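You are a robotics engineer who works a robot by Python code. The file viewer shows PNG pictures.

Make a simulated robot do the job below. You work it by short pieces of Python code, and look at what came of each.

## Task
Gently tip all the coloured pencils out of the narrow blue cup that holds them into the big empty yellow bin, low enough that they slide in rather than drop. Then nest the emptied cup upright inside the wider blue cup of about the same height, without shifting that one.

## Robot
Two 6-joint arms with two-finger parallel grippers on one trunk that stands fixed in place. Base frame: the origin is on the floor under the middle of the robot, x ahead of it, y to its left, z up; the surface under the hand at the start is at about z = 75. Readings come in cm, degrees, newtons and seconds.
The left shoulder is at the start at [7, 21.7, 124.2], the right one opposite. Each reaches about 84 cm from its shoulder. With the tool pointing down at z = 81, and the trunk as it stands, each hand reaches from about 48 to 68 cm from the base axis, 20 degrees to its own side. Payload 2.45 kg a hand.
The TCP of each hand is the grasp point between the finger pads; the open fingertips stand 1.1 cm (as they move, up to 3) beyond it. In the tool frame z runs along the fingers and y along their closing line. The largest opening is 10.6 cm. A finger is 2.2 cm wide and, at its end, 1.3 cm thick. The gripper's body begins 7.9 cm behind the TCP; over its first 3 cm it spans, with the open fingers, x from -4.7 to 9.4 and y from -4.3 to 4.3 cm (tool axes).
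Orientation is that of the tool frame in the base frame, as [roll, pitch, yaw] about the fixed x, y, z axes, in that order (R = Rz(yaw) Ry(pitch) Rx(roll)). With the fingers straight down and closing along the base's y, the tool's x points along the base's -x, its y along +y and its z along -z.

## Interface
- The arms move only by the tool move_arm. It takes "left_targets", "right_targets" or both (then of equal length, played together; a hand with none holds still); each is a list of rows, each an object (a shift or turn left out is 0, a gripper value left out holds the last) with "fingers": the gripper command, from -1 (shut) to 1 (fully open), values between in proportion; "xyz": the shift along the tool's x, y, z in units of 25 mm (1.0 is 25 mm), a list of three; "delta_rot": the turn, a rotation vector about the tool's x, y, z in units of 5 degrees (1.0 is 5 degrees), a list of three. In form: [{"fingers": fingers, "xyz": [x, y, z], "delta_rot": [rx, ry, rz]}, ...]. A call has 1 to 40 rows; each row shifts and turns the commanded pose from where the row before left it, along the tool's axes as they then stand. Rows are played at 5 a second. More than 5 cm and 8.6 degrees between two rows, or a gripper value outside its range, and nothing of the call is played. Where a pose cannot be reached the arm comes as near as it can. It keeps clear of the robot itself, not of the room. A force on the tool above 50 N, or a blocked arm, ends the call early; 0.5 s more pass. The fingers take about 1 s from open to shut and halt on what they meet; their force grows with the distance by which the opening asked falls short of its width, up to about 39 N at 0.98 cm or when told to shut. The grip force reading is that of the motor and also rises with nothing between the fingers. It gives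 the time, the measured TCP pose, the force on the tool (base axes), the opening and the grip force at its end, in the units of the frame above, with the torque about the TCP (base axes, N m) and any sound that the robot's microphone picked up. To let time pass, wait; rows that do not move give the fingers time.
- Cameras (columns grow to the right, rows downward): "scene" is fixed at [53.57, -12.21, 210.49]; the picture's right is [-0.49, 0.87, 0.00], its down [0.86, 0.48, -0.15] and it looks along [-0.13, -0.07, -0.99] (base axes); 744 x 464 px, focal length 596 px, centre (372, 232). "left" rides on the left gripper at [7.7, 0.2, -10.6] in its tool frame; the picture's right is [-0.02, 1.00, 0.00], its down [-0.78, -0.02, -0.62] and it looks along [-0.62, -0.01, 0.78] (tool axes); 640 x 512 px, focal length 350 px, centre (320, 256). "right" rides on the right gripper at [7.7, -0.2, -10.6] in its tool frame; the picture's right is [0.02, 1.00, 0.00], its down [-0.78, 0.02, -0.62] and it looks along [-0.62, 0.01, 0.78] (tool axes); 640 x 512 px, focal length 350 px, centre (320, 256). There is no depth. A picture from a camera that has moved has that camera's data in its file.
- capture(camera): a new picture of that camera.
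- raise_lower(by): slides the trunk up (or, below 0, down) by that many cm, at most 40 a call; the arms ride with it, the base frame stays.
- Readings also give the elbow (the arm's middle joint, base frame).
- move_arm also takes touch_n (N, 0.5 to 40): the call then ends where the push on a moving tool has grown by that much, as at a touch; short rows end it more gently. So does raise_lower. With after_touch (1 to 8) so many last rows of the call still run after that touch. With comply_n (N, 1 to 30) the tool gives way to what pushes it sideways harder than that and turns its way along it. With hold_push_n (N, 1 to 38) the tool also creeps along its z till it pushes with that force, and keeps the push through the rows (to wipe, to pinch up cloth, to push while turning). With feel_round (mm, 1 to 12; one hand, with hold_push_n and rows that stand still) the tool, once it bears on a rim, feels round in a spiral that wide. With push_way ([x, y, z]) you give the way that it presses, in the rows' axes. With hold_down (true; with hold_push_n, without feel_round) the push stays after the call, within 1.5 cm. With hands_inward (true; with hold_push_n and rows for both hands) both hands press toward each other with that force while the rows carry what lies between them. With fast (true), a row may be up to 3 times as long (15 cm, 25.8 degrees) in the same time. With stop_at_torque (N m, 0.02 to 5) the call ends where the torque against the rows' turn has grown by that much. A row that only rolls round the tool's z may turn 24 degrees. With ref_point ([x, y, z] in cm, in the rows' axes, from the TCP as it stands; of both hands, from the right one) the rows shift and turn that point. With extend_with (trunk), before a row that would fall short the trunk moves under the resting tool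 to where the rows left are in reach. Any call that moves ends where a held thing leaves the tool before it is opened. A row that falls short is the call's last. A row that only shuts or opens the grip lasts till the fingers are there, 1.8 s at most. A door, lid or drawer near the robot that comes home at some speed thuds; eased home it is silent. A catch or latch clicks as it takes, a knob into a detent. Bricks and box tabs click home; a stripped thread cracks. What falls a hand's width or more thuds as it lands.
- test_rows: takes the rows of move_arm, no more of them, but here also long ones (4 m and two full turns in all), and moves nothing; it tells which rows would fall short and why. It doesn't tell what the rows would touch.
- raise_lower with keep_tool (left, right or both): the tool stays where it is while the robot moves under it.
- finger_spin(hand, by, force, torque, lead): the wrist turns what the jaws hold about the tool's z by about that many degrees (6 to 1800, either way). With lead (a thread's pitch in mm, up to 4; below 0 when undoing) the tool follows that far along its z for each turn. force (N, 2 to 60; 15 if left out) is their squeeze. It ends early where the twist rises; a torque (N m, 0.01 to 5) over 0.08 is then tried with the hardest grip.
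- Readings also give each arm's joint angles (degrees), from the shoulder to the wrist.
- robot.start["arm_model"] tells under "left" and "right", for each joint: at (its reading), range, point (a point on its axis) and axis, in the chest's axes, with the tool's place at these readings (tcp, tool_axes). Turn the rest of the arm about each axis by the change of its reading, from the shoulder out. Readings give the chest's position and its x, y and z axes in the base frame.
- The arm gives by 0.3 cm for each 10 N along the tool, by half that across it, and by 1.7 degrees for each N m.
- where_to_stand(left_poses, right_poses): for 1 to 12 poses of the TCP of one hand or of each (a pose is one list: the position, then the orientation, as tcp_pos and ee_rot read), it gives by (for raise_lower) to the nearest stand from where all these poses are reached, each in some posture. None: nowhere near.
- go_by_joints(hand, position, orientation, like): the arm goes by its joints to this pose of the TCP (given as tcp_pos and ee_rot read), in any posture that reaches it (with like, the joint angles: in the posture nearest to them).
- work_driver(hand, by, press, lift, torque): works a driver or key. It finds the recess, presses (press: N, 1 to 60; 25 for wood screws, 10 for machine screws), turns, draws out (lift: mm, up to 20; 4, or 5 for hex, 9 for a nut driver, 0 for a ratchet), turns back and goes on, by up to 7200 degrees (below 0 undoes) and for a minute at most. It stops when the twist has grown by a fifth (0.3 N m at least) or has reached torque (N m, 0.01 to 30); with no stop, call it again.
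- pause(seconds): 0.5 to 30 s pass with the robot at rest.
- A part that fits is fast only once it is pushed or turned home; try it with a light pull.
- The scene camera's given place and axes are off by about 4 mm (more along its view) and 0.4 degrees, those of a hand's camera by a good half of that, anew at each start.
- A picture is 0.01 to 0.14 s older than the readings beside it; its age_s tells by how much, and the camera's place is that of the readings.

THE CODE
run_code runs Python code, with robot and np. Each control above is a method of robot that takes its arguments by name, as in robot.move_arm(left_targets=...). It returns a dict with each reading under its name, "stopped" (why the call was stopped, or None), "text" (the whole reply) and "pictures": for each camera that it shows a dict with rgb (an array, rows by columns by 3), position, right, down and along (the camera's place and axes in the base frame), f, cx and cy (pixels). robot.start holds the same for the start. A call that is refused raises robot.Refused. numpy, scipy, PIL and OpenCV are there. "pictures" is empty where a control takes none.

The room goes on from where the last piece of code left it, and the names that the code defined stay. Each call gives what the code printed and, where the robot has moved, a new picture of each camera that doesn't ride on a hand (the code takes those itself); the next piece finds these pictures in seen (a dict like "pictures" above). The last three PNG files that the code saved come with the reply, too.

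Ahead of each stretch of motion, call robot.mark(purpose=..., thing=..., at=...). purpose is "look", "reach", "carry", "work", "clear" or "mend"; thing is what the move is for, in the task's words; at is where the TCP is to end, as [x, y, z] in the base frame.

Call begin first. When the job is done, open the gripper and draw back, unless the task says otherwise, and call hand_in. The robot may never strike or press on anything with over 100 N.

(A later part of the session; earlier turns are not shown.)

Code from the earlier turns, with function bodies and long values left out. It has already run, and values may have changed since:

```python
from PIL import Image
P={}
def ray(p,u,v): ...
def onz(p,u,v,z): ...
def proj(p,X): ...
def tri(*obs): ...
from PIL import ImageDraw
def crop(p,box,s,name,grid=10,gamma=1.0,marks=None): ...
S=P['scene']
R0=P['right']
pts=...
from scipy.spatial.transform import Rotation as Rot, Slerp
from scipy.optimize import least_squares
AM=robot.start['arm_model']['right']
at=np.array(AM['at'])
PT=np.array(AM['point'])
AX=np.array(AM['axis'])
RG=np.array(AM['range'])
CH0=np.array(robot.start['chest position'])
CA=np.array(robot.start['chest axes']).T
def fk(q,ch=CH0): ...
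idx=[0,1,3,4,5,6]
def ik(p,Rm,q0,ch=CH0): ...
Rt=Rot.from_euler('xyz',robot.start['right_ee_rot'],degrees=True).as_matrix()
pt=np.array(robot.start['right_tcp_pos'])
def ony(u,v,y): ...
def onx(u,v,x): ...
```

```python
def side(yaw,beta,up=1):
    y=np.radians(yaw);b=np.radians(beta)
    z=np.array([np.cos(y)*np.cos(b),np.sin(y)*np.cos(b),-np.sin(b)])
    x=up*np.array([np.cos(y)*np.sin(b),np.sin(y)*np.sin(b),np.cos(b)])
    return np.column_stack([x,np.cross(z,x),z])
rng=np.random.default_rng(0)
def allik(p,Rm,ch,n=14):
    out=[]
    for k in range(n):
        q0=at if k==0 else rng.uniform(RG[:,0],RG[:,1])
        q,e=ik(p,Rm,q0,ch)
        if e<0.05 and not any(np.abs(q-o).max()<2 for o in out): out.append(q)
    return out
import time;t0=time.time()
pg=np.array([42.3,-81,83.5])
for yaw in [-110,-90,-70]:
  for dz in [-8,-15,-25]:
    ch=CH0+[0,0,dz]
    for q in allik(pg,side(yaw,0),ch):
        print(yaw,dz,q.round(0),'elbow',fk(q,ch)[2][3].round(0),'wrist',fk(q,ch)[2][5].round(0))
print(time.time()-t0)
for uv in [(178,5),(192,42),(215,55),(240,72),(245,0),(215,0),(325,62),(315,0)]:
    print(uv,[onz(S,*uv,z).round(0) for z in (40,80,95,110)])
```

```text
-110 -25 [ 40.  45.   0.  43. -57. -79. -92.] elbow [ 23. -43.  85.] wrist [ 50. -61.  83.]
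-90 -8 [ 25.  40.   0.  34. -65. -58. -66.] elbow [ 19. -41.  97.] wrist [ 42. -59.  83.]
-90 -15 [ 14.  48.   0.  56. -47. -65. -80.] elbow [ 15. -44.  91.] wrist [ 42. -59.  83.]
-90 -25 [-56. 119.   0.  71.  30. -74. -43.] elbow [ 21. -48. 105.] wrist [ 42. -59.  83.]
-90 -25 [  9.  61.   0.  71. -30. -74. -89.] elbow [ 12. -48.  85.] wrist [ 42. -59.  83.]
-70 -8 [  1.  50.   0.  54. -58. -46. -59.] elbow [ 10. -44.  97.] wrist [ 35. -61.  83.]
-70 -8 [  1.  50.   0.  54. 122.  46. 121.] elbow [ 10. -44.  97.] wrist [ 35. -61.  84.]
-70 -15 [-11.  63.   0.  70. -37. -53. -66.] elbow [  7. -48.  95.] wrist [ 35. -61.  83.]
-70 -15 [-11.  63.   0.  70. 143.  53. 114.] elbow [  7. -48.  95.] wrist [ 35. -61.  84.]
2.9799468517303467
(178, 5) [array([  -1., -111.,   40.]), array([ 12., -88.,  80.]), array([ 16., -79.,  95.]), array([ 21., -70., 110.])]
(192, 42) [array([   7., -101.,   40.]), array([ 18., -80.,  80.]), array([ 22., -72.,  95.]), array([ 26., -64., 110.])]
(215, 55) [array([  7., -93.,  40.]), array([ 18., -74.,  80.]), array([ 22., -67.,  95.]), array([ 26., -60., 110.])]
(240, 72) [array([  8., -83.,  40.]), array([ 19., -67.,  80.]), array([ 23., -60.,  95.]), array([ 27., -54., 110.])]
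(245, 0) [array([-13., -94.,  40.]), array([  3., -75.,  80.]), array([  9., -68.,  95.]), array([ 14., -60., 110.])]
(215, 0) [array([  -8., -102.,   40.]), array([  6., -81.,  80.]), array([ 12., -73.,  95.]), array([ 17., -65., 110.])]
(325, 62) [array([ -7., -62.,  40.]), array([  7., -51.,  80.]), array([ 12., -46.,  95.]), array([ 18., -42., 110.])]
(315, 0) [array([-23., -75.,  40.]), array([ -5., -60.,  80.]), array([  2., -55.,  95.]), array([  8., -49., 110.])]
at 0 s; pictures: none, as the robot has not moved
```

```python
qg=np.array([25,40,0,34,-65,-58,-66.])
for s in np.linspace(0,1,9):
    q=at+(qg-at)*s;p,Rm,J=fk(q)
    print(round(s,2),'tcp',p.round(0),'z',Rm[:,2],'x',Rm[:,0],'elb',J[3].round(0),'wr',J[5].round(0))
ub=np.array([np.cos(np.radians(13.5)),np.sin(np.radians(13.5)),0]);Z=np.array([0,0,1.])
def pourR(phi):
    f=np.radians(phi);x=-np.cos(f)*ub-np.sin(f)*Z;z=np.sin(f)*ub-np.cos(f)*Z
    return np.column_stack([x,np.cross(z,x),z])
for dz in [-10,-15,-20]:
    ch=CH0+[0,0,dz]
    for nm,p,Rm in [('pour0',[58,-38,93],pourR(0)),('pour10',[64,-36,85],pourR(10)),('pour35',[68,-35,82],pourR(35)),('pour60',[70,-35,88],pourR(60)),('nest-90',[39.4,-42.5,85],side(-90,0)),('nest-60',[39.4,-42.5,85],side(-60,0)),('nest-30',[39.4,-42.5,85],side(-30,0)),('nestup-60',[39.4,-42.5,96],side(-60,0)),('grasp-100',pg,side(-100,0)),('grasp-90,15',pg,side(-90,15))]:
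        for q in allik(np.array(p,float),Rm,ch):
            print(dz,nm,q.round(0),'elbow',fk(q,ch)[2][3].round(0),'wrist',fk(q,ch)[2][5].round(0))
```

```text
0.0 tcp [ 35. -36. 118.] z [ 0. -0. -1.] x [-1.  0. -0.] elb [  7. -51. 130.] wr [ 35. -36. 140.]
0.12 tcp [ 43. -45. 119.] z [ 0.27 -0.11 -0.96] x [-0.96  0.   -0.27] elb [  9. -51. 127.] wr [ 37. -42. 140.]
0.25 tcp [ 49. -55. 118.] z [ 0.41 -0.3  -0.86] x [-0.91 -0.02 -0.42] elb [ 11. -51. 123.] wr [ 40. -48. 137.]
0.38 tcp [ 50. -66. 116.] z [ 0.39 -0.53 -0.76] x [-0.91 -0.07 -0.42] elb [ 12. -51. 120.] wr [ 42. -54. 133.]
0.5 tcp [ 49. -74. 113.] z [ 0.25 -0.73 -0.64] x [-0.96 -0.1  -0.25] elb [ 14. -50. 116.] wr [ 43. -59. 126.]
0.62 tcp [ 46. -80. 108.] z [ 0.06 -0.87 -0.5 ] x [-0.99 -0.11  0.06] elb [ 15. -48. 113.] wr [ 44. -62. 119.]
0.75 tcp [ 43. -83. 103.] z [-0.08 -0.94 -0.32] x [-0.88 -0.09  0.48] elb [ 17. -46. 110.] wr [ 45. -63. 110.]
0.88 tcp [ 42. -83.  98.] z [-0.11 -0.99 -0.13] x [-0.53 -0.05  0.84] elb [ 18. -44. 107.] wr [ 44. -62. 101.]
1.0 tcp [ 43. -81.  92.] z [-0. -1.  0.] x [-0.01  0.    1.  ] elb [ 19. -41. 105.] wr [ 43. -59.  92.]
-10 pour10 [  48.   19.    0.   63.   17. -102.  -21.] elbow [ 30. -31.  97.] wrist [ 60. -37. 106.]
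-10 pour35 [ 34.  23.   0.  73.  32. -74. -20.] elbow [ 25. -33.  93.] wrist [ 56. -38. 100.]
-10 pour60 [ 24.  29.   0.  83.  47. -51. -21.] elbow [ 20. -36.  92.] wrist [ 52. -39.  99.]
-10 pour60 [  24.   29.    0.   83. -133.   51.  159.] elbow [ 20. -36.  92.] wrist [ 52. -39.  99.]
-10 nest-90 [ -6.  -2.   0. 102. -92. -90. -97.] elbow [  7. -21.  84.] wrist [ 39. -21.  85.]
-10 nest-60 [-27.   7.   0. 120. -82. -64. -93.] elbow [ -4. -25.  86.] wrist [ 29. -24.  85.]
-10 nest-30 [-49.  49.   0. 126. -71. -60. -66.] elbow [ -6. -44.  99.] wrist [ 21. -32.  85.]
-10 nestup-60 [ -24.   15.    0.  137.  -68.  -73. -113.] elbow [ -2. -29.  87.] wrist [ 29. -24.  96.]
-10 grasp-90,15 [ 15.  49.   0.  55. -30. -62. -88.] elbow [ 15. -44.  96.] wrist [ 42. -60.  89.]
-15 pour10 [  52.   19.    0.   65.   17. -108.  -21.] elbow [ 31. -31.  94.] wrist [ 60. -37. 106.]
-15 pour35 [ 37.  24.   0.  77.  32. -81. -18.] elbow [ 26. -34.  89.] wrist [ 56. -38. 100.]
-15 pour60 [ 27.  31.   0.  87.  46. -57. -17.] elbow [ 21. -37.  88.] wrist [ 52. -39.  99.]
-15 nest-90 [  -5.   -2.    0.  110.  -92.  -89. -106.] elbow [  8. -20.  79.] wrist [ 39. -21.  85.]
-15 nest-60 [ -27.   10.    0.  128.  -76.  -67. -102.] elbow [ -3. -27.  82.] wrist [ 29. -24.  85.]
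-15 nestup-60 [ -19.   21.    0.  143.  -61.  -81. -121.] elbow [  1. -32.  82.] wrist [ 29. -24.  96.]
-15 grasp-100 [ 29.  43.   0.  41. -57. -69. -79.] elbow [ 20. -42.  91.] wrist [ 46. -60.  83.]
-15 grasp-90,15 [ 12.  55.   0.  64. -22. -68. -92.] elbow [ 13. -46.  93.] wrist [ 42. -60.  89.]
-20 pour10 [  57.   19.    0.   65.   17. -114.  -21.] elbow [ 32. -31.  91.] wrist [ 60. -37. 106.]
-20 pour35 [ 41.  25.   0.  79.  32. -87. -16.] elbow [ 27. -34.  86.] wrist [ 56. -38. 100.]
-20 pour60 [ 32.  32.   0.  89.  46. -63. -14.] elbow [ 23. -38.  84.] wrist [ 52. -39.  99.]
-20 nest-90 [  -2.   -3.    0.  117.  -92.  -89. -115.] elbow [  9. -20.  74.] wrist [ 39. -21.  85.]
-20 nest-60 [ -25.   14.    0.  136.  -70.  -72. -111.] elbow [ -2. -29.  77.] wrist [ 29. -24.  85.]
-20 grasp-100 [ 25.  47.   0.  52. -49. -73. -88.] elbow [ 18. -43.  87.] wrist [ 46. -60.  83.]
-20 grasp-90,15 [-56. 118.   0.  70.  42. -62. -49.] elbow [ 20. -48. 110.] wrist [ 42. -60.  89.]
-20 grasp-90,15 [ 10.  62.   0.  70. -14. -73. -95.] elbow [ 12. -48.  91.] wrist [ 42. -60.  89.]
at 0 s; pictures: none, as the robot has not moved
```

```python
last=robot.start
def pose(r=None):
    r=r or last
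    return np.array(r['right_tcp_pos'],float),Rot.from_euler('xyz',r['right_ee_rot'],degrees=True).as_matrix()
def torows(poses,fing=None,start=None):
    p,Rm=start or pose();rows=[]
    for i,(p2,R2) in enumerate(poses):
        row={'xyz':(Rm.T@(p2-p)/2.5).tolist(),'delta_rot':(Rot.from_matrix(Rm.T@R2).as_rotvec(degrees=True)/5).tolist()}
        if fing is not None: row['fingers']=float(fing[i] if np.ndim(fing) else fing)
        rows.append(row);p,Rm=p2,R2
    return rows
def resample(fn,dl=3.0,da=6.0,ramp=3,N=300):
    # fn(s)->(p,R), s in 0..1 ; even pace with eased ends
    ss=np.linspace(0,1,N+1);ps=[fn(s) for s in ss]
    c=np.r_[0,np.cumsum([max(np.linalg.norm(b[0]-a[0])/dl,np.degrees(Rot.from_matrix(a[1].T@b[1]).magnitude())/da,1e-9) for a,b in zip(ps,ps[1:])])]
    n=1
    while True:
        w=np.array([min(1,(i+1)/(ramp+1),(n-i)/(ramp+1)) for i in range(n)])
        if w.sum()>=c[-1]: break
        n+=1
    return [fn(float(np.clip(np.interp(x,c,ss),0,1))) for x in np.cumsum(w)/w.sum()*c[-1]]
def line(p0,R0_,p1,R1):
    sl=Slerp([0,1],Rot.from_matrix([R0_,R1]))
    return lambda s:(p0+(np.array(p1)-p0)*s,sl(s).as_matrix())
def trace(poses,q0=None,ch=None,every=2):
    q=np.array(last['right_joint angles'] if q0 is None else q0,float);ch=np.array(last['chest position']) if ch is None else ch
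    for i,(p,Rm) in enumerate(poses):
        q,e=ik(p,Rm,q,ch);J=fk(q,ch)[2]
        if i%every==0 or i==len(poses)-1: print(i,p.round(1),q.round(0),'err',round(e,2),'elb',J[3].round(0),'wr',J[5].round(0))
    return q
def show(r):
    for k in ['stopped','t','right_tcp_pos','right_ee_rot','right_wrist_force','right_moment','right_finger_gap','right_finger_force','right_joint angles','right_elbow','chest position']: print(k,r.get(k))
p0,Rs=pose()
poses=resample(line(p0,Rs,[50,-62,115],side(-95,45)),3,7)
trace(poses)
print(robot.test_rows(right_targets=torows(poses))['text'])
```

```text
0 [ 35.1 -36.9 118.7] [ 20. 110.   0. 120. 117. -99.  27.] err 0.0 elb [  6. -50. 135.] wr [ 35. -37. 140.]
2 [ 36.5 -39.2 118.3] [ 11. 120.   0. 115. 120. -93.  13.] err 0.0 elb [  7. -47. 139.] wr [ 38. -38. 140.]
4 [ 38.6 -42.9 117.8] [  0. 130.   0. 107. 121. -89.  -6.] err 0.0 elb [ 10. -45. 143.] wr [ 41. -39. 139.]
6 [ 40.8 -46.5 117.3] [ -8. 135.   0. 101. 119. -87. -22.] err 0.0 elb [ 13. -43. 145.] wr [ 45. -40. 138.]
8 [ 43.  -50.2 116.7] [-16. 138.   0.  95. 115. -85. -36.] err 0.0 elb [ 16. -41. 145.] wr [ 47. -42. 136.]
10 [ 45.1 -53.8 116.2] [-22. 140.   0.  89. 110. -82. -48.] err 0.0 elb [ 18. -41. 144.] wr [ 49. -43. 135.]
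12 [ 47.3 -57.4 115.7] [-27. 140.   0.  85. 103. -78. -60.] err 0.0 elb [ 20. -41. 143.] wr [ 50. -44. 133.]
14 [ 49.2 -60.6 115.2] [-31. 140.   0.  81.  97. -74. -70.] err 0.0 elb [ 21. -41. 142.] wr [ 51. -46. 131.]
16 [ 50. -62. 115.] [-32. 139.   0.  80.  94. -72. -74.] err 0.0 elb [ 21. -41. 142.] wr [ 51. -47. 130.]
every row is in reach
at 0 s; pictures: scene
```

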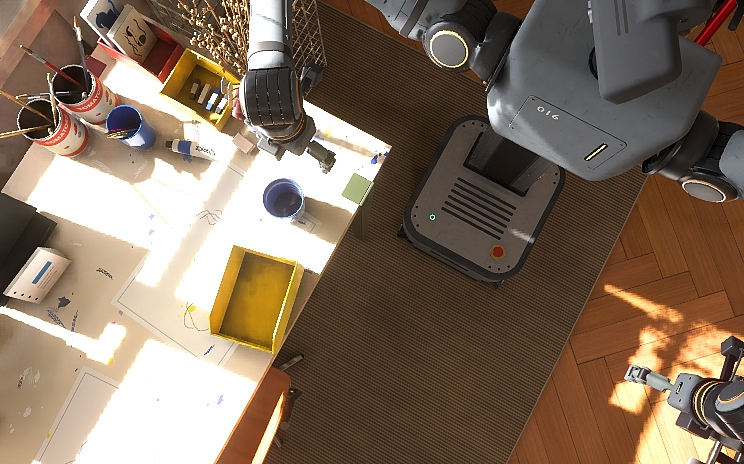

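```python
def jac(q):
    p,Rm,_=fk(q);J=[]
    for i in idx:
        d=np.array(q,float);d[i]+=0.01;p2,R2,_=fk(d)
        J.append(np.r_[(p2-p)/30,Rot.from_matrix(R2@Rm.T).as_rotvec()]/np.radians(.01))
    J=np.array(J).T
    return round(float(np.sign(np.linalg.det(J))*np.linalg.svd(J)[1][-1]),3)
def handcam(p,Rm):
    return dict(position=p+Rm@np.array([7.7,-.2,-10.6]),right=Rm@np.array([.02,1,0]),down=Rm@np.array([-.784,.02,-.62]),along=Rm@np.array([-.62,.01,.784]),f=350.3,cx=320,cy=256)
print([jac(at+(qg-at)*s) for s in np.linspace(0,1,11)])
for q in [(30,78,0,89,45,-88,-70),(35,72,0,85,35,-88,-80),(38,70,0,80,35,-92,-70),(35,70,0,80,25,-88,-80)]:
    p,Rm,J=fk(np.array(q,float));c=handcam(p,Rm)
    print(q,jac(q),'tcp',p.round(0),'z',Rm[:,2],'x',Rm[:,0],'elb',J[3].round(0),'wr',J[5].round(0),'cam',c['position'].round(0))
    print('   cup',proj(c,[42,-81,80]),'wide',proj(c,[39,-42,80]),'flower',proj(c,[31,-55,100]),'scene elb/wr/tcp',proj(S,J[3]),proj(S,J[5]),proj(S,p))
```

```text
[0.044, 0.022, -0.01, -0.048, -0.093, -0.139, -0.178, -0.198, -0.191, -0.16, -0.118]
(30, 78, 0, 89, 45, -88, -70) -0.08 tcp [ 50. -66. 120.] z [ 0.44 -0.54 -0.71] x [-0.56 -0.79  0.26] elb [ 13. -51. 120.] wr [ 41. -54. 136.] cam [ 42. -66. 130.]
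   cup [594.97   6.51] wide [714.22 370.02] flower [1009.41  315.09] scene elb/wr/tcp [287.83 -15.54] [141.02  80.4 ] [ 82.68 135.34]
(35, 72, 0, 85, 35, -88, -80) -0.121 tcp [ 51. -68. 120.] z [ 0.43 -0.6  -0.67] x [-0.52 -0.77  0.36] elb [ 15. -50. 118.] wr [ 42. -55. 135.] cam [ 43. -68. 130.]
   cup [602.42  78.53] wide [705.98 439.55] flower [1007.95  426.36] scene elb/wr/tcp [287.46   3.19] [131.23  83.71] [ 66.34 131.16]
(38, 70, 0, 80, 35, -92, -70) -0.133 tcp [ 50. -70. 119.] z [ 0.36 -0.56 -0.75] x [-0.69 -0.7   0.19] elb [ 16. -50. 118.] wr [ 42. -58. 135.] cam [ 41. -69. 128.]
   cup [566.34   5.86] wide [782.81 355.86] flower [1134.6   291.24] scene elb/wr/tcp [286.79   9.66] [117.4   78.03] [ 70.31 124.69]
(35, 70, 0, 80, 25, -88, -80) -0.136 tcp [ 49. -73. 119.] z [ 0.3  -0.7  -0.65] x [-0.6  -0.67  0.44] elb [ 15. -50. 117.] wr [ 43. -58. 133.] cam [ 41. -71. 129.]
   cup [556.77 150.74] wide [729.97 513.09] flower [1029.63  514.62] scene elb/wr/tcp [288.18   9.39] [121.06  86.61] [ 55.48 110.96]
at 0 s; pictures: none, as the robot has not moved
```

```python
for p,yaw,b in [((50,-62,115),-95,45),((48,-66,115),-85,50),((46,-68,118),-80,45),((47,-66,118),-70,45),((46,-72,116),-80,45),((50,-62,110),-90,40),((48,-66,112),-80,35)]:
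    p=np.array(p,float);Rm=side(yaw,b);c=handcam(p,Rm)
    for q in allik(p,Rm,CH0):
        if jac(q)>0: continue
        J=fk(q)[2]
        print(p,yaw,b,q.round(0),jac(q),'elb',J[3].round(0),'wr',J[5].round(0),'cam',c['position'].round(0))
        print('   cup',proj(c,[42,-81,80]),'wide',proj(c,[39,-42,80]),'flower',proj(c,[31,-55,100]),'vase?',proj(c,[22,-55,80]),'scene elb/wr/tcp',proj(S,J[3]),proj(S,J[5]),proj(S,p))
```

```text
[ 48. -66. 115.] -85 50 [  42.   55.    0.   82.    8. -111. -124.] -0.206 elb [ 21. -46. 113.] wr [ 47. -52. 132.] cam [ 48. -65. 128.]
   cup [371.24 156.58] wide [365.01 442.89] flower [516.56 415.01] vase? [497.89 359.76] scene elb/wr/tcp [293.34  56.03] [142.15 134.82] [105.63 132.67]
[ 47. -66. 118.] -70 45 [  26.   77.    0.   94.   36.  -98. -120.] -0.079 elb [ 13. -51. 119.] wr [ 42. -52. 133.] cam [ 46. -64. 131.]
   cup [383.66 200.97] wide [308.73 467.97] flower [449.89 465.4 ] vase? [456.13 421.19] scene elb/wr/tcp [289.31 -13.56] [160.53 101.36] [100.79 121.63]
[ 46. -72. 116.] -80 45 [  34.   68.    0.   81.   21.  -98. -125.] -0.14 elb [ 16. -49. 117.] wr [ 43. -57. 131.] cam [ 46. -70. 129.]
   cup [356.24 225.38] wide [326.08 520.72] flower [468.31 526.99] vase? [469.75 442.51] scene elb/wr/tcp [289.65  14.45] [127.13  98.38] [ 79.08 103.63]
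[ 50. -62. 110.] -90 40 [  35.   44.    0.   87.  -12. -109. -118.] -0.271 elb [ 22. -42. 108.] wr [ 50. -45. 124.] cam [ 50. -59. 123.]
   cup [379.15 158.49] wide [413.93 486.32] flower [624.22 397.11] vase? [553.11 365.73] scene elb/wr/tcp [312.48  84.76] [188.56 190.37] [131.47 162.22]
[ 48. -66. 112.] -80 35 [  22.   63.    0.   95.    9.  -99. -113.] -0.162 elb [ 15. -48. 113.] wr [ 45. -48. 124.] cam [ 47. -62. 124.]
   cup [380.11 224.18] wide [357.65 570.93] flower [564.88 532.61] vase? [523.99 466.8 ] scene elb/wr/tcp [300.65  25.29] [187.72 150.52] [113.37 138.17]
at 0 s; pictures: none, as the robot has not moved
```

```python
def eul(Rm): return Rot.from_matrix(Rm).as_euler('xyz',degrees=True).tolist()
robot.mark(purpose='reach',thing='narrow blue cup',at=[47,-66,117.5])
last=robot.go_by_joints(hand='right',position=[47,-66,117.5],orientation=eul(side(-73,45)),like=[28,74,0,92,31,-100,-120])
show(last)
R1=robot.capture(camera='right')['pictures']['right'];S1=robot.capture(camera='scene')['pictures']['scene']
crop(R1,(0,0,640,512),2,'r.png',grid=50)
crop(S1,(130,0,400,240),5,'b.png')
```

```text
stopped stopped (right hand): the arm was blocked (forearm on something outside); the commanded pose is now the measured one
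t 2.4
right_tcp_pos [39.74, -42.45, 120.5]
right_ee_rot [-170.1, 6.4, -156.3]
right_wrist_force [-0.3, 0.4, 0.2]
right_moment [-0.01, -0.03, 0.0]
right_finger_gap 10.57
right_finger_force 0.0
right_joint angles [25.8, 99.1, 0.0, 115.6, 99.1, -103.2, 0.7]
right_elbow [7.56, -50.92, 129.69]
chest position [0.14, 0.22, 124.74]
at 2 s; pictures: scene, r.png, b.png
```

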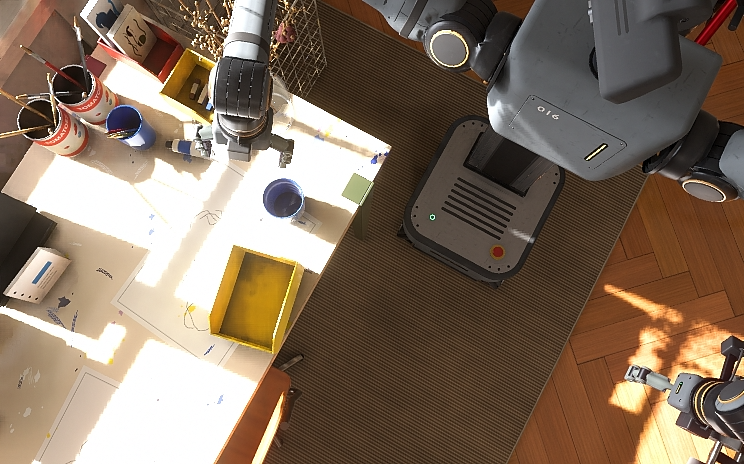

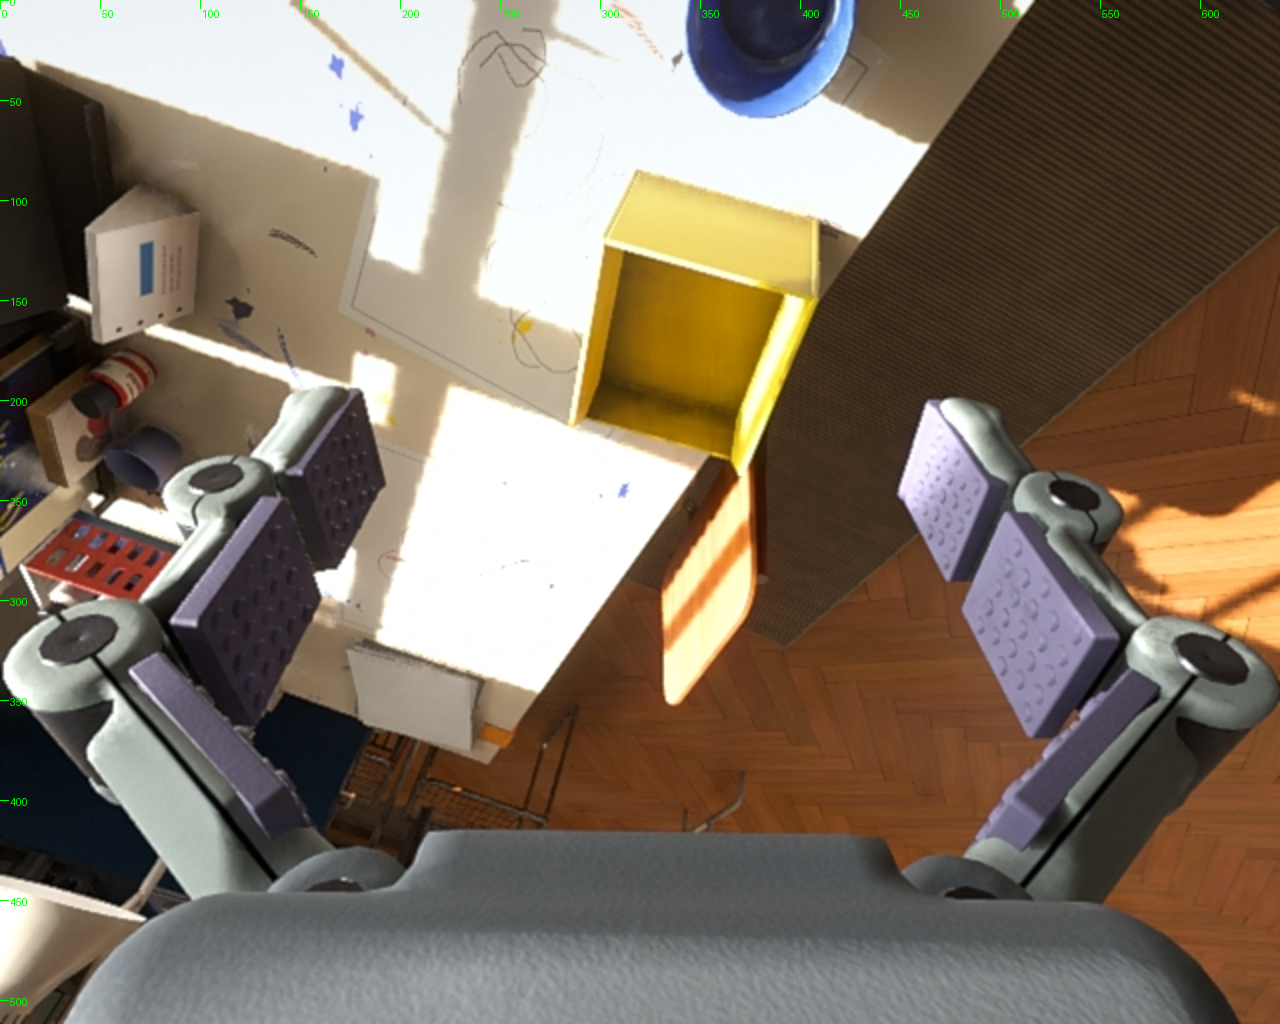

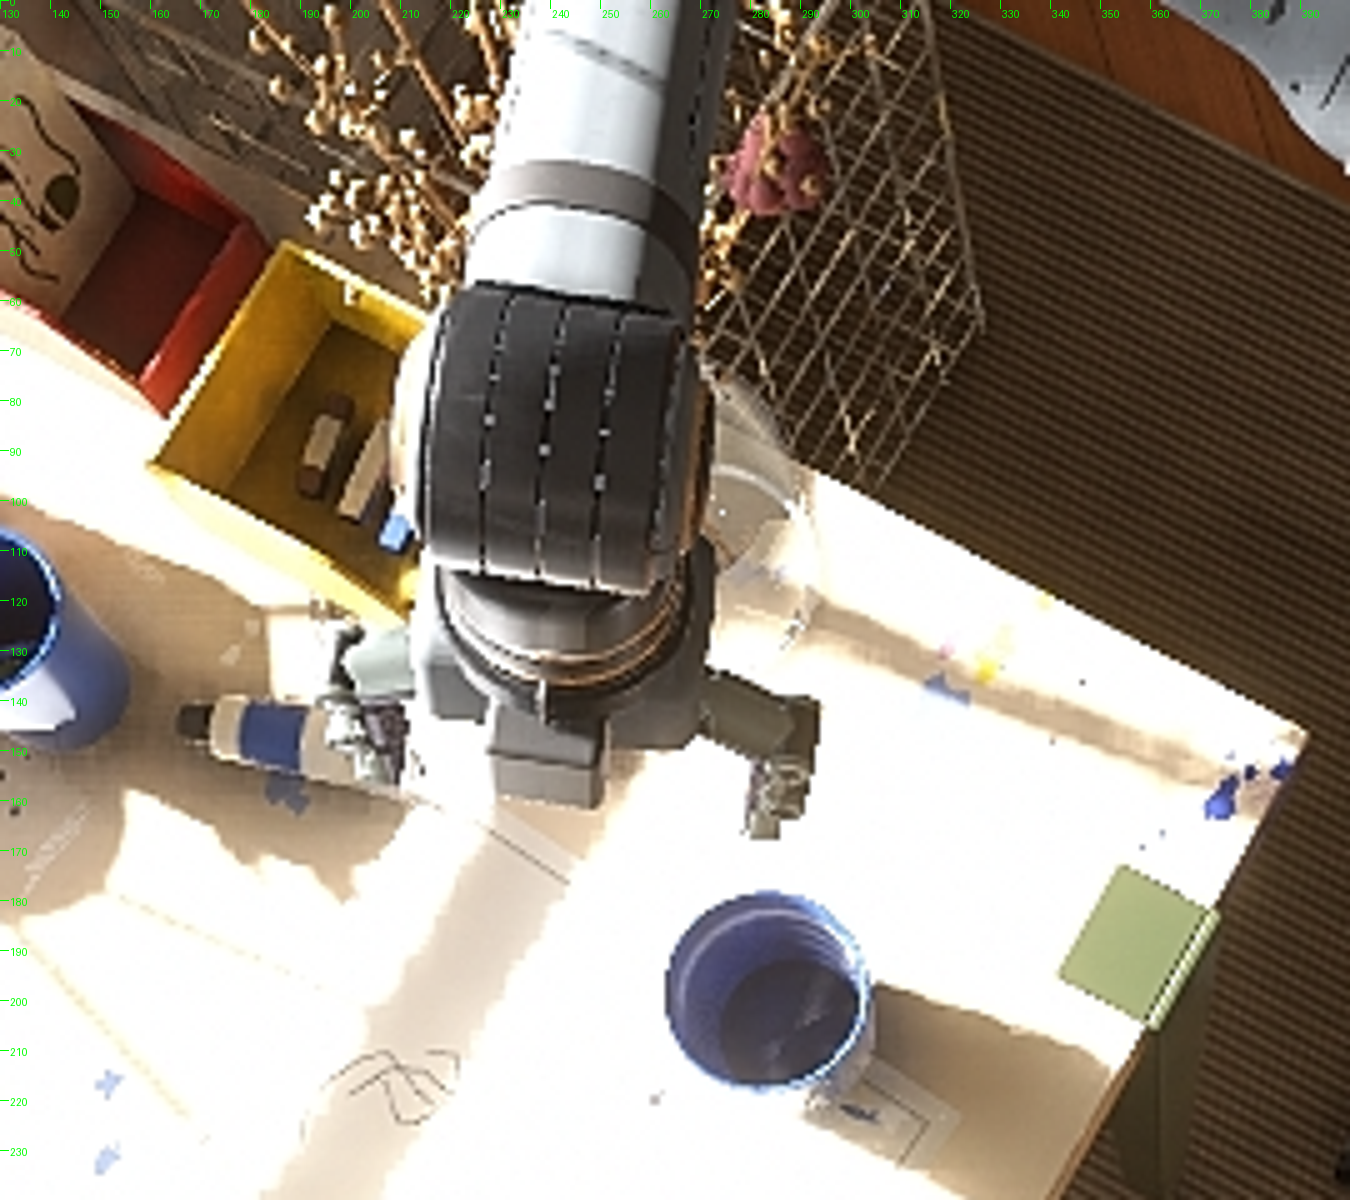

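```python
print(last['text'])
a=S['rgb'].astype(float);b=S1['rgb'].astype(float)
d=np.clip(np.abs(a-b)*3,0,255).astype(np.uint8)
Image.fromarray(d).crop((0,0,400,250)).resize((1600,1000),Image.BICUBIC).save('d.png')
q=np.array(last['right_joint angles']);print(fk(q,np.array(last['chest position']))[2])
```

```text
t: 2.4
left_tcp_pos: [40.16, 33.71, 114.39]
left_ee_rot: [-180.0, -0.1, -179.9]
left_wrist_force: [0.7, -0.2, 0.2]
left_moment: [0.01, -0.01, -0.02]
left_finger_gap: 10.6
left_finger_force: 0.0
left_joint angles: [-1.1, 135.5, 0.0, 118.2, 131.5, -69.3, 20.7]
left_elbow: [10.19, 42.37, 145.38]
right_tcp_pos: [39.74, -42.45, 120.5]
right_ee_rot: [-170.1, 6.4, -156.3]
right_wrist_force: [-0.3, 0.4, 0.2]
right_moment: [-0.01, -0.03, 0.0]
right_finger_gap: 10.57
right_finger_force: 0.0
right_joint angles: [25.8, 99.1, 0.0, 115.6, 99.1, -103.2, 0.7]
right_elbow: [7.56, -50.92, 129.69]
the right forearm leant on something, up to 19 N
trunk travel left (down, up): [-71.4, 22.6]
chest position: [0.14, 0.22, 124.74]
chest axes: [[1.0, 0.0001, -0.0013], [-0.0001, 1.0, -0.0002], [0.0013, 0.0002, 1.0]]
stops so far: 1
stopped (right hand): the arm was blocked (forearm on something outside); the commanded pose is now the measured one
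[[  6.91 -14.51 124.28]
 [  6.91 -21.41 124.28]
 [  6.3  -30.22 125.56]
 [  7.53 -50.79 129.8 ]
 [ 17.17 -49.03 134.16]
 [ 35.62 -39.67 141.41]
 [ 36.57 -40.3  136.03]]
at 2 s; pictures: d.png
```

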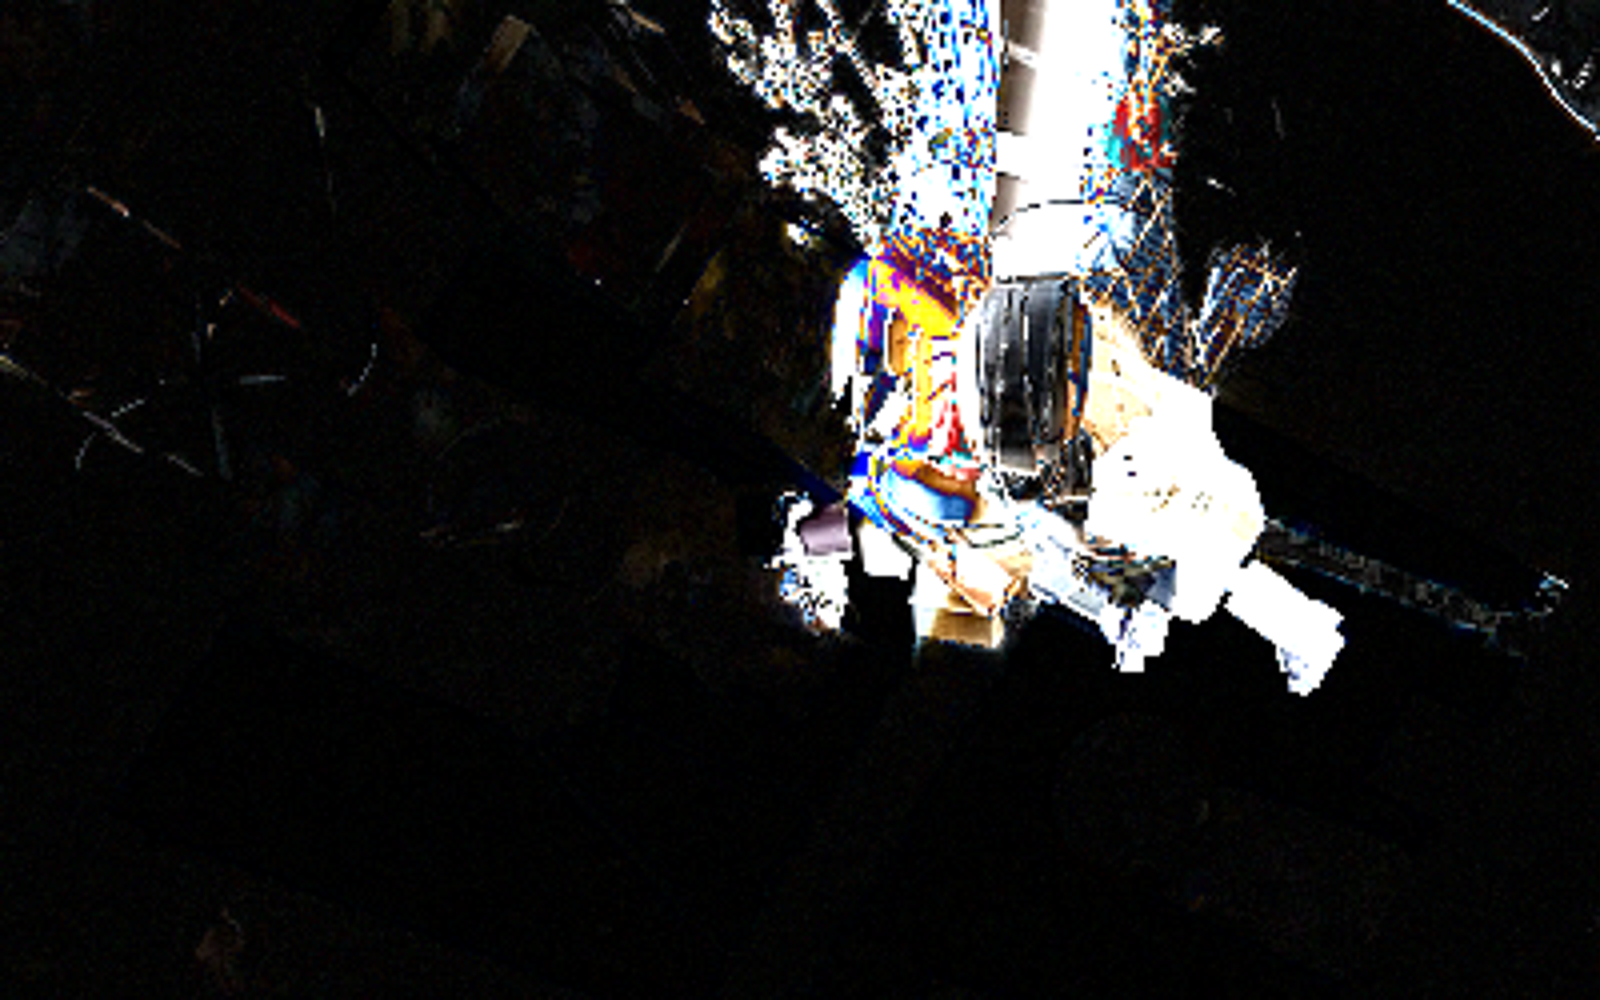

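```python
print('vase',onz(S1,272,113,74),onz(S1,293,112,74))
def clear_cyl(q,ch,c=(21,-56),r=13,zlo=93,zhi=124):
    p,Rm,J=fk(q,ch);out=[]
    for a,b,rad in [(J[1],J[3],6),(J[3],J[5],5.5),(J[5],p,5)]:
        X=a+np.linspace(0,1,15)[:,None]*(b-a)
        dh=np.hypot(X[:,0]-c[0],X[:,1]-c[1])-r;dz=np.maximum(X[:,2]-zhi,zlo-X[:,2])
        d=np.where((dh>0)&(dz>0),np.hypot(dh,dz),np.maximum(dh,dz))
        out.append(round(d.min()-rad,1))
    return out
qn=np.array(last['right_joint angles']);chn=np.array(last['chest position'])
print('now',clear_cyl(qn,chn))
for p,yaw,b in [((56,-56,92),-95,15),((54,-55,92),-100,10),((56,-55,95),-95,15)]:
  for dz in (-20,):
    ch=CH0+[0,0,dz]
    for q in allik(np.array(p,float),side(yaw,b),ch):
        J=fk(q,ch)[2];print(p,yaw,b,dz,q.round(0),jac(q),'elb',J[3].round(0),'wr',J[5].round(0),[min(clear_cyl(q,CH0+[0,0,k])) for k in (20,10,0,-10,-20)])
        c=handcam(np.array(p,float)+[0,0,25],side(yaw,b));print('  flower',proj(c,[31,-55,100]),'cup',proj(c,[42,-81,80]))
        for s in np.linspace(0,1,9):
            qq=qn+(q-qn)*s;pp,_,J=fk(qq,CH0+[0,0,20]);print('    ',round(s,2),pp.round(0),J[3].round(0),J[5].round(0),clear_cyl(qq,CH0+[0,0,20]))
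```

```text
vase [ 22.17 -57.04  74.  ] [ 19.52 -52.78  74.  ]
now [np.float64(-0.1), np.float64(0.5), np.float64(4.7)]
(56, -56, 92) -95 15 -20 [  42.   19.    0.   74.  -61.  -96. -117.] -0.349 elb [ 28. -31.  85.] wr [ 58. -35.  98.] [np.float64(6.7), np.float64(6.7), np.float64(6.7), np.float64(6.7), np.float64(8.3)]
  flower [632.87 372.03] cup [387.31 261.03]
     0.0 [ 39. -42. 140.] [  8. -51. 150.] [ 36. -40. 161.] [np.float64(18.8), np.float64(20.1), np.float64(13.8)]
     0.12 [ 45. -48. 140.] [ 10. -51. 145.] [ 37. -43. 160.] [np.float64(15.0), np.float64(15.5), np.float64(14.9)]
     0.25 [ 48. -53. 139.] [ 12. -51. 141.] [ 39. -45. 157.] [np.float64(10.7), np.float64(11.2), np.float64(16.2)]
     0.38 [ 51. -58. 138.] [ 15. -49. 137.] [ 42. -47. 155.] [np.float64(6.6), np.float64(7.1), np.float64(17.2)]
     0.5 [ 53. -61. 136.] [ 18. -47. 133.] [ 45. -47. 151.] [np.float64(3.1), np.float64(3.6), np.float64(17.7)]
     0.62 [ 54. -63. 134.] [ 21. -44. 130.] [ 48. -46. 147.] [np.float64(0.1), np.float64(0.6), np.float64(17.6)]
     0.75 [ 54. -62. 133.] [ 24. -40. 128.] [ 51. -44. 144.] [np.float64(-1.3), np.float64(-0.8), np.float64(17.4)]
     0.88 [ 55. -60. 132.] [ 26. -36. 126.] [ 55. -40. 140.] [np.float64(1.8), np.float64(2.3), np.float64(17.5)]
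     1.0 [ 56. -56. 132.] [ 28. -31. 125.] [ 58. -35. 138.] [np.float64(6.7), np.float64(7.2), np.float64(18.4)]
(54, -55, 92) -100 10 -20 [  40.   17.    0.   75.  -68.  -99. -115.] -0.353 elb [ 28. -31.  84.] wr [ 58. -34.  96.] [np.float64(7.3), np.float64(7.3), np.float64(7.3), np.float64(7.3), np.float64(9.1)]
  flower [593.48 356.65] cup [359.75 276.85]
     0.0 [ 39. -42. 140.] [  8. -51. 150.] [ 36. -40. 161.] [np.float64(18.8), np.float64(20.1), np.float64(13.8)]
     0.12 [ 45. -48. 140.] [ 10. -51. 145.] [ 37. -43. 160.] [np.float64(14.9), np.float64(15.4), np.float64(14.7)]
     0.25 [ 48. -54. 139.] [ 12. -51. 140.] [ 40. -45. 157.] [np.float64(10.4), np.float64(10.9), np.float64(15.8)]
     0.38 [ 51. -58. 138.] [ 15. -49. 136.] [ 42. -47. 154.] [np.float64(6.3), np.float64(6.8), np.float64(16.6)]
     0.5 [ 52. -62. 136.] [ 18. -47. 133.] [ 45. -47. 150.] [np.float64(2.6), np.float64(3.1), np.float64(16.8)]
     0.62 [ 52. -63. 134.] [ 21. -44. 129.] [ 48. -46. 146.] [np.float64(-0.6), np.float64(-0.1), np.float64(16.5)]
     0.75 [ 53. -62. 132.] [ 23. -40. 127.] [ 52. -43. 142.] [np.float64(-1.6), np.float64(-1.1), np.float64(15.9)]
     0.88 [ 53. -60. 131.] [ 26. -35. 125.] [ 55. -39. 139.] [np.float64(2.2), np.float64(2.7), np.float64(15.7)]
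     1.0 [ 54. -55. 132.] [ 28. -31. 124.] [ 58. -34. 136.] [np.float64(7.3), np.float64(7.8), np.float64(16.6)]
(56, -55, 95) -95 15 -20 [  45.   18.    0.   76.  -62.  -98. -121.] -0.358 elb [ 29. -31.  86.] wr [ 58. -34. 101.] [np.float64(7.6), np.float64(7.4), np.float64(7.4), np.float64(7.4), np.float64(8.6)]
  flower [600.68 371.99] cup [383.23 266.43]
     0.0 [ 39. -42. 140.] [  8. -51. 150.] [ 36. -40. 161.] [np.float64(18.8), np.float64(20.1), np.float64(13.8)]
     0.12 [ 45. -48. 140.] [ 10. -51. 145.] [ 37. -43. 160.] [np.float64(14.9), np.float64(15.5), np.float64(15.0)]
     0.25 [ 48. -53. 140.] [ 12. -51. 141.] [ 39. -45. 158.] [np.float64(10.6), np.float64(11.1), np.float64(16.5)]
     0.38 [ 51. -58. 139.] [ 15. -49. 137.] [ 42. -46. 155.] [np.float64(6.6), np.float64(7.1), np.float64(17.7)]
     0.5 [ 53. -61. 138.] [ 18. -47. 133.] [ 45. -47. 152.] [np.float64(3.1), np.float64(3.6), np.float64(18.4)]
     0.62 [ 54. -62. 136.] [ 21. -44. 130.] [ 48. -46. 149.] [np.float64(0.3), np.float64(0.8), np.float64(18.5)]
     0.75 [ 54. -62. 135.] [ 24. -40. 128.] [ 51. -43. 146.] [np.float64(-0.8), np.float64(-0.3), np.float64(18.4)]
     0.88 [ 55. -59. 134.] [ 27. -36. 127.] [ 55. -39. 143.] [np.float64(2.6), np.float64(3.1), np.float64(18.5)]
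     1.0 [ 56. -55. 135.] [ 29. -31. 126.] [ 58. -34. 141.] [np.float64(7.6), np.float64(8.1), np.float64(19.6)]
at 2 s; pictures: none, as the robot has not moved
```

```python
def cl(q,ch): return [float(x) for x in clear_cyl(q,ch,c=(22,-57),r=15,zlo=93,zhi=131)]
for w,yaw,b in [((63,-34,153),-105,10),((62,-33,156),-105,5),((63,-33,156),-100,10)]:
    Rm=side(yaw,b);p=np.array(w)+21.7*Rm[:,2];ch=CH0+[0,0,22]
    for q in allik(p,Rm,ch):
        J=fk(q,ch)[2];print(p,yaw,b,q.round(0),jac(q),'elb',J[3].round(0),'wr',J[5].round(0),[min(cl(q,CH0+[0,0,k])) for k in (20,10,0,-10,-20)])
        for dd in (0,-20,-40):
            c=handcam(p+[0,0,dd],Rm);print('  flower',proj(c,[31,-55,100]),'top',proj(c,[22,-57,125]),'cup',proj(c,[42,-81,80]))
        for s in np.linspace(0,1,11):
            qq=qn+(q-qn)*s;pp,_,J=fk(qq,ch);print('    ',round(s,2),pp.round(0),J[3].round(0),J[5].round(0),cl(qq,ch))
```

```text
[ 57.47 -54.64 149.23] -105 10 [  68.   14.    0.   55.  -78. -100. -122.] -0.255 elb [ 35. -29. 138.] wr [ 63. -34. 153.] [10.5, 9.5, 9.5, 9.5, 9.5]
  flower [476.85 430.34] top [617.74 324.81] cup [348.64 354.03]
  flower [538.94 378.99] top [807.22 174.89] cup [356.78 308.12]
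  flower [675.16 266.34] top [1607.79 -458.53] cup [369.38 237.08]
     0.0 [ 39. -42. 142.] [  8. -51. 152.] [ 36. -40. 163.] [13.8, 15.1, 8.4]
     0.1 [ 44. -48. 144.] [  9. -51. 148.] [ 37. -43. 163.] [10.6, 11.3, 10.3]
     0.2 [ 47. -54. 145.] [ 12. -51. 144.] [ 38. -47. 163.] [7.3, 7.8, 12.3]
     0.3 [ 49. -59. 145.] [ 15. -50. 141.] [ 40. -49. 162.] [4.3, 4.8, 13.9]
     0.4 [ 51. -63. 145.] [ 18. -49. 139.] [ 42. -51. 160.] [1.8, 2.3, 14.9]
     0.5 [ 51. -66. 144.] [ 21. -46. 137.] [ 45. -51. 158.] [0.0, 0.5, 15.4]
     0.6 [ 52. -67. 143.] [ 24. -44. 136.] [ 49. -50. 156.] [-1.2, -0.7, 15.6]
     0.7 [ 53. -66. 142.] [ 28. -41. 135.] [ 52. -48. 155.] [-1.0, -0.5, 15.9]
     0.8 [ 54. -64. 143.] [ 30. -37. 136.] [ 56. -45. 153.] [2.1, 2.6, 16.8]
     0.9 [ 56. -60. 145.] [ 33. -33. 136.] [ 60. -40. 153.] [6.6, 7.1, 18.8]
     1.0 [ 57. -55. 149.] [ 35. -29. 138.] [ 63. -34. 153.] [11.3, 11.8, 22.5]
[ 56.4  -53.88 154.11] -105 5 [  69.   13.    0.   58.  -84.  -98. -128.] -0.272 elb [ 35. -29. 139.] wr [ 62. -33. 156.] [11.1, 9.8, 9.8, 9.8, 9.8]
  flower [465.29 468.87] top [585.9  365.18] cup [342.54 390.64]
  flower [515.72 417.5 ] top [719.62 238.24] cup [348.77 345.57]
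  flower [614.58 316.79] top [1104.61 -127.21] cup [357.93 279.29]
     0.0 [ 39. -42. 142.] [  8. -51. 152.] [ 36. -40. 163.] [13.8, 15.1, 8.4]
     0.1 [ 44. -48. 144.] [  9. -51. 148.] [ 37. -43. 163.] [10.6, 11.3, 10.5]
     0.2 [ 47. -54. 145.] [ 12. -51. 144.] [ 38. -46. 163.] [7.3, 7.8, 12.8]
     0.3 [ 50. -59. 146.] [ 15. -50. 141.] [ 40. -48. 162.] [4.3, 4.8, 14.7]
     0.4 [ 51. -63. 146.] [ 18. -49. 139.] [ 42. -50. 161.] [1.8, 2.3, 16.0]
     0.5 [ 52. -66. 146.] [ 21. -46. 137.] [ 45. -50. 159.] [0.1, 0.6, 16.7]
     0.6 [ 52. -67. 145.] [ 25. -44. 136.] [ 48. -49. 157.] [-1.0, -0.5, 17.2]
     0.7 [ 53. -66. 146.] [ 28. -40. 136.] [ 52. -47. 156.] [-0.7, -0.2, 17.7]
     0.8 [ 54. -64. 147.] [ 31. -37. 136.] [ 56. -44. 156.] [2.7, 3.2, 18.9]
     0.9 [ 55. -60. 150.] [ 33. -33. 137.] [ 59. -39. 155.] [7.2, 7.7, 21.2]
     1.0 [ 56. -54. 154.] [ 35. -29. 139.] [ 62. -33. 156.] [12.0, 12.5, 25.3]
[ 59.29 -54.05 152.23] -100 10 [  71.   13.    0.   54.  -77.  -96. -125.] -0.248 elb [ 35. -28. 140.] wr [ 63. -33. 156.] [11.8, 10.1, 10.1, 10.1, 10.1]
  flower [486.46 445.04] top [632.95 354.73] cup [364.69 359.52]
  flower [549.96 400.7 ] top [824.78 227.93] cup [375.9  316.25]
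  flower [685.35 306.18] top [1581.11 -272.  ] cup [393.   250.26]
     0.0 [ 39. -42. 142.] [  8. -51. 152.] [ 36. -40. 163.] [13.8, 15.1, 8.4]
     0.1 [ 44. -48. 144.] [  9. -51. 148.] [ 37. -43. 164.] [10.6, 11.3, 10.6]
     0.2 [ 48. -54. 145.] [ 12. -51. 144.] [ 38. -47. 163.] [7.3, 7.8, 12.9]
     0.3 [ 50. -59. 146.] [ 15. -50. 141.] [ 40. -49. 162.] [4.3, 4.8, 14.7]
     0.4 [ 51. -63. 146.] [ 18. -49. 139.] [ 42. -51. 161.] [2.0, 2.5, 16.0]
     0.5 [ 52. -66. 145.] [ 21. -46. 137.] [ 45. -51. 159.] [0.3, 0.8, 16.8]
     0.6 [ 53. -67. 144.] [ 25. -44. 136.] [ 49. -50. 157.] [-0.6, -0.1, 17.3]
     0.7 [ 55. -66. 144.] [ 28. -40. 136.] [ 52. -48. 156.] [-0.1, 0.4, 18.0]
     0.8 [ 56. -64. 145.] [ 31. -37. 137.] [ 56. -44. 155.] [3.4, 3.9, 19.3]
     0.9 [ 58. -60. 148.] [ 34. -33. 138.] [ 60. -39. 155.] [8.0, 8.5, 21.8]
     1.0 [ 59. -54. 152.] [ 35. -28. 140.] [ 63. -33. 156.] [12.8, 13.4, 25.9]
at 2 s; pictures: none, as the robot has not moved
```

```python
ch=CH0+[0,0,22]
qe=np.array([68,14,0,55,-78,-100,-122.])
for qm in [(62,65,0,85,15,-105,-120),(62,65,0,85,10,-108,-140),(62,62,0,80,0,-108,-135),(62,60,0,80,-10,-108,-130),(62,60,0,80,-10,-108,-110)]:
    qm=np.array(qm,float);p,Rm,J=fk(qm,ch);c=handcam(p,Rm)
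    print(qm,jac(qm),'tcp',p.round(0),'z',Rm[:,2],'x',Rm[:,0],'elb',J[3].round(0),'wr',J[5].round(0),'cam',c['position'].round(0))
    print('  flower',proj(c,[31,-55,100]),'top',proj(c,[22,-57,127]),proj(c,[20,-44,127]),'cup',proj(c,[42,-81,80]),'scene',proj(S,J[3]),proj(S,J[5]))
    print('  ',[min(cl(qn+(qm-qn)*s,ch)) for s in np.linspace(0,1,6)],[min(cl(qm+(qe-qm)*s,ch)) for s in np.linspace(0,1,6)])
```

```text
[  62.   65.    0.   85.   15. -105. -120.] -0.154 tcp [ 45. -69. 157.] z [ 0.38 -0.72 -0.59] x [-0.29 -0.69  0.66] elb [ 20. -49. 143.] wr [ 37. -54. 170.] cam [ 39. -67. 168.]
  flower [556.   406.56] top [743.03 479.76] [796.22 688.65] cup [487.93 259.66] scene [249.48 -64.92] [   3.88 -142.89]
   [8.4, 11.4, 9.2, 7.3, 6.1, 5.8] [5.8, 4.0, 2.6, 3.4, 6.8, 11.4]
[  62.   65.    0.   85.   10. -108. -140.] -0.152 tcp [ 43. -70. 157.] z [ 0.29 -0.75 -0.59] x [ 0.   -0.62  0.79] elb [ 20. -49. 143.] wr [ 37. -54. 170.] cam [ 40. -67. 169.]
  flower [415.17 428.96] top [539.58 496.15] [547.86 662.31] cup [382.   290.27] scene [249.48 -64.92] [   3.87 -142.89]
   [8.4, 11.4, 9.2, 7.3, 6.1, 5.8] [5.8, 4.0, 2.6, 3.4, 6.8, 11.4]
[  62.   62.    0.   80.    0. -108. -135.] -0.172 tcp [ 42. -72. 155.] z [ 0.15 -0.78 -0.61] x [-0.12 -0.63  0.77] elb [ 21. -48. 142.] wr [ 39. -55. 168.] cam [ 40. -69. 167.]
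  flower [433.79 427.43] top [575.73 483.39] [619.95 660.85] cup [373.61 289.52] scene [250.27 -51.21] [ -14.53 -109.96]
   [8.4, 11.1, 8.7, 6.7, 5.5, 5.1] [5.1, 3.5, 2.4, 3.6, 7.1, 11.4]
[  62.   60.    0.   80.  -10. -108. -130.] -0.186 tcp [ 41. -73. 155.] z [ 0.04 -0.83 -0.55] x [-0.25 -0.54  0.8 ] elb [ 22. -47. 142.] wr [ 40. -55. 167.] cam [ 39. -68. 167.]
  flower [461.92 446.66] top [612.05 480.25] [703.56 675.49] cup [378.03 313.75] scene [251.12 -42.18] [-10.81 -91.28]
   [8.4, 11.0, 8.4, 6.3, 5.0, 4.7] [4.7, 3.2, 2.3, 3.8, 7.2, 11.4]
[  62.   60.    0.   80.  -10. -108. -110.] -0.186 tcp [ 41. -73. 155.] z [ 0.04 -0.83 -0.55] x [-0.57 -0.47  0.68] elb [ 22. -47. 142.] wr [ 40. -55. 167.] cam [ 36. -68. 166.]
  flower [595.91 412.91] top [799.73 423.  ] [1031.83  667.64] cup [462.17 289.66] scene [251.12 -42.18] [-10.81 -91.28]
   [8.4, 11.0, 8.4, 6.3, 5.0, 4.7] [4.7, 3.2, 2.3, 3.8, 7.2, 11.4]
at 2 s; pictures: none, as the robot has not moved
```

```python
robot.mark(purpose='mend',thing='forearm off the vase of dried flowers',at=[39.7,-42.5,142])
last=robot.raise_lower(by=21.5)
print(last['text'])
S2=robot.capture(camera='scene')['pictures']['scene'];R2=robot.capture(camera='right')['pictures']['right']
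crop(S2,(130,0,400,240),5,'b.png')
crop(R2,(0,0,640,512),2,'r.png',grid=50)
```

```text
t: 5.8
left_tcp_pos: [40.33, 33.58, 135.93]
left_ee_rot: [-180.0, -0.1, -179.9]
left_wrist_force: [0.2, -0.4, 0.0]
left_moment: [-0.01, 0.0, 0.02]
left_finger_gap: 10.6
left_finger_force: 0.0
left_joint angles: [-1.1, 135.7, 0.0, 118.1, 131.6, -69.2, 20.6]
left_elbow: [10.34, 42.68, 166.59]
right_tcp_pos: [39.65, -42.47, 141.9]
right_ee_rot: [-170.2, 6.4, -156.3]
right_wrist_force: [-0.1, -0.1, 1.1]
right_moment: [0.0, 0.02, 0.01]
right_finger_gap: 10.57
right_finger_force: 0.2
right_joint angles: [26.0, 99.0, 0.0, 115.5, 99.1, -103.3, 0.6]
right_elbow: [7.77, -51.07, 151.33]
trunk travel left (down, up): [-92.9, 1.1]
chest position: [0.28, -0.13, 146.05]
chest axes: [[1.0, 0.0, -0.0021], [0.0, 1.0, 0.0004], [0.0021, -0.0004, 1.0]]
stops so far: 1
at 6 s; pictures: scene, b.png, r.png
```

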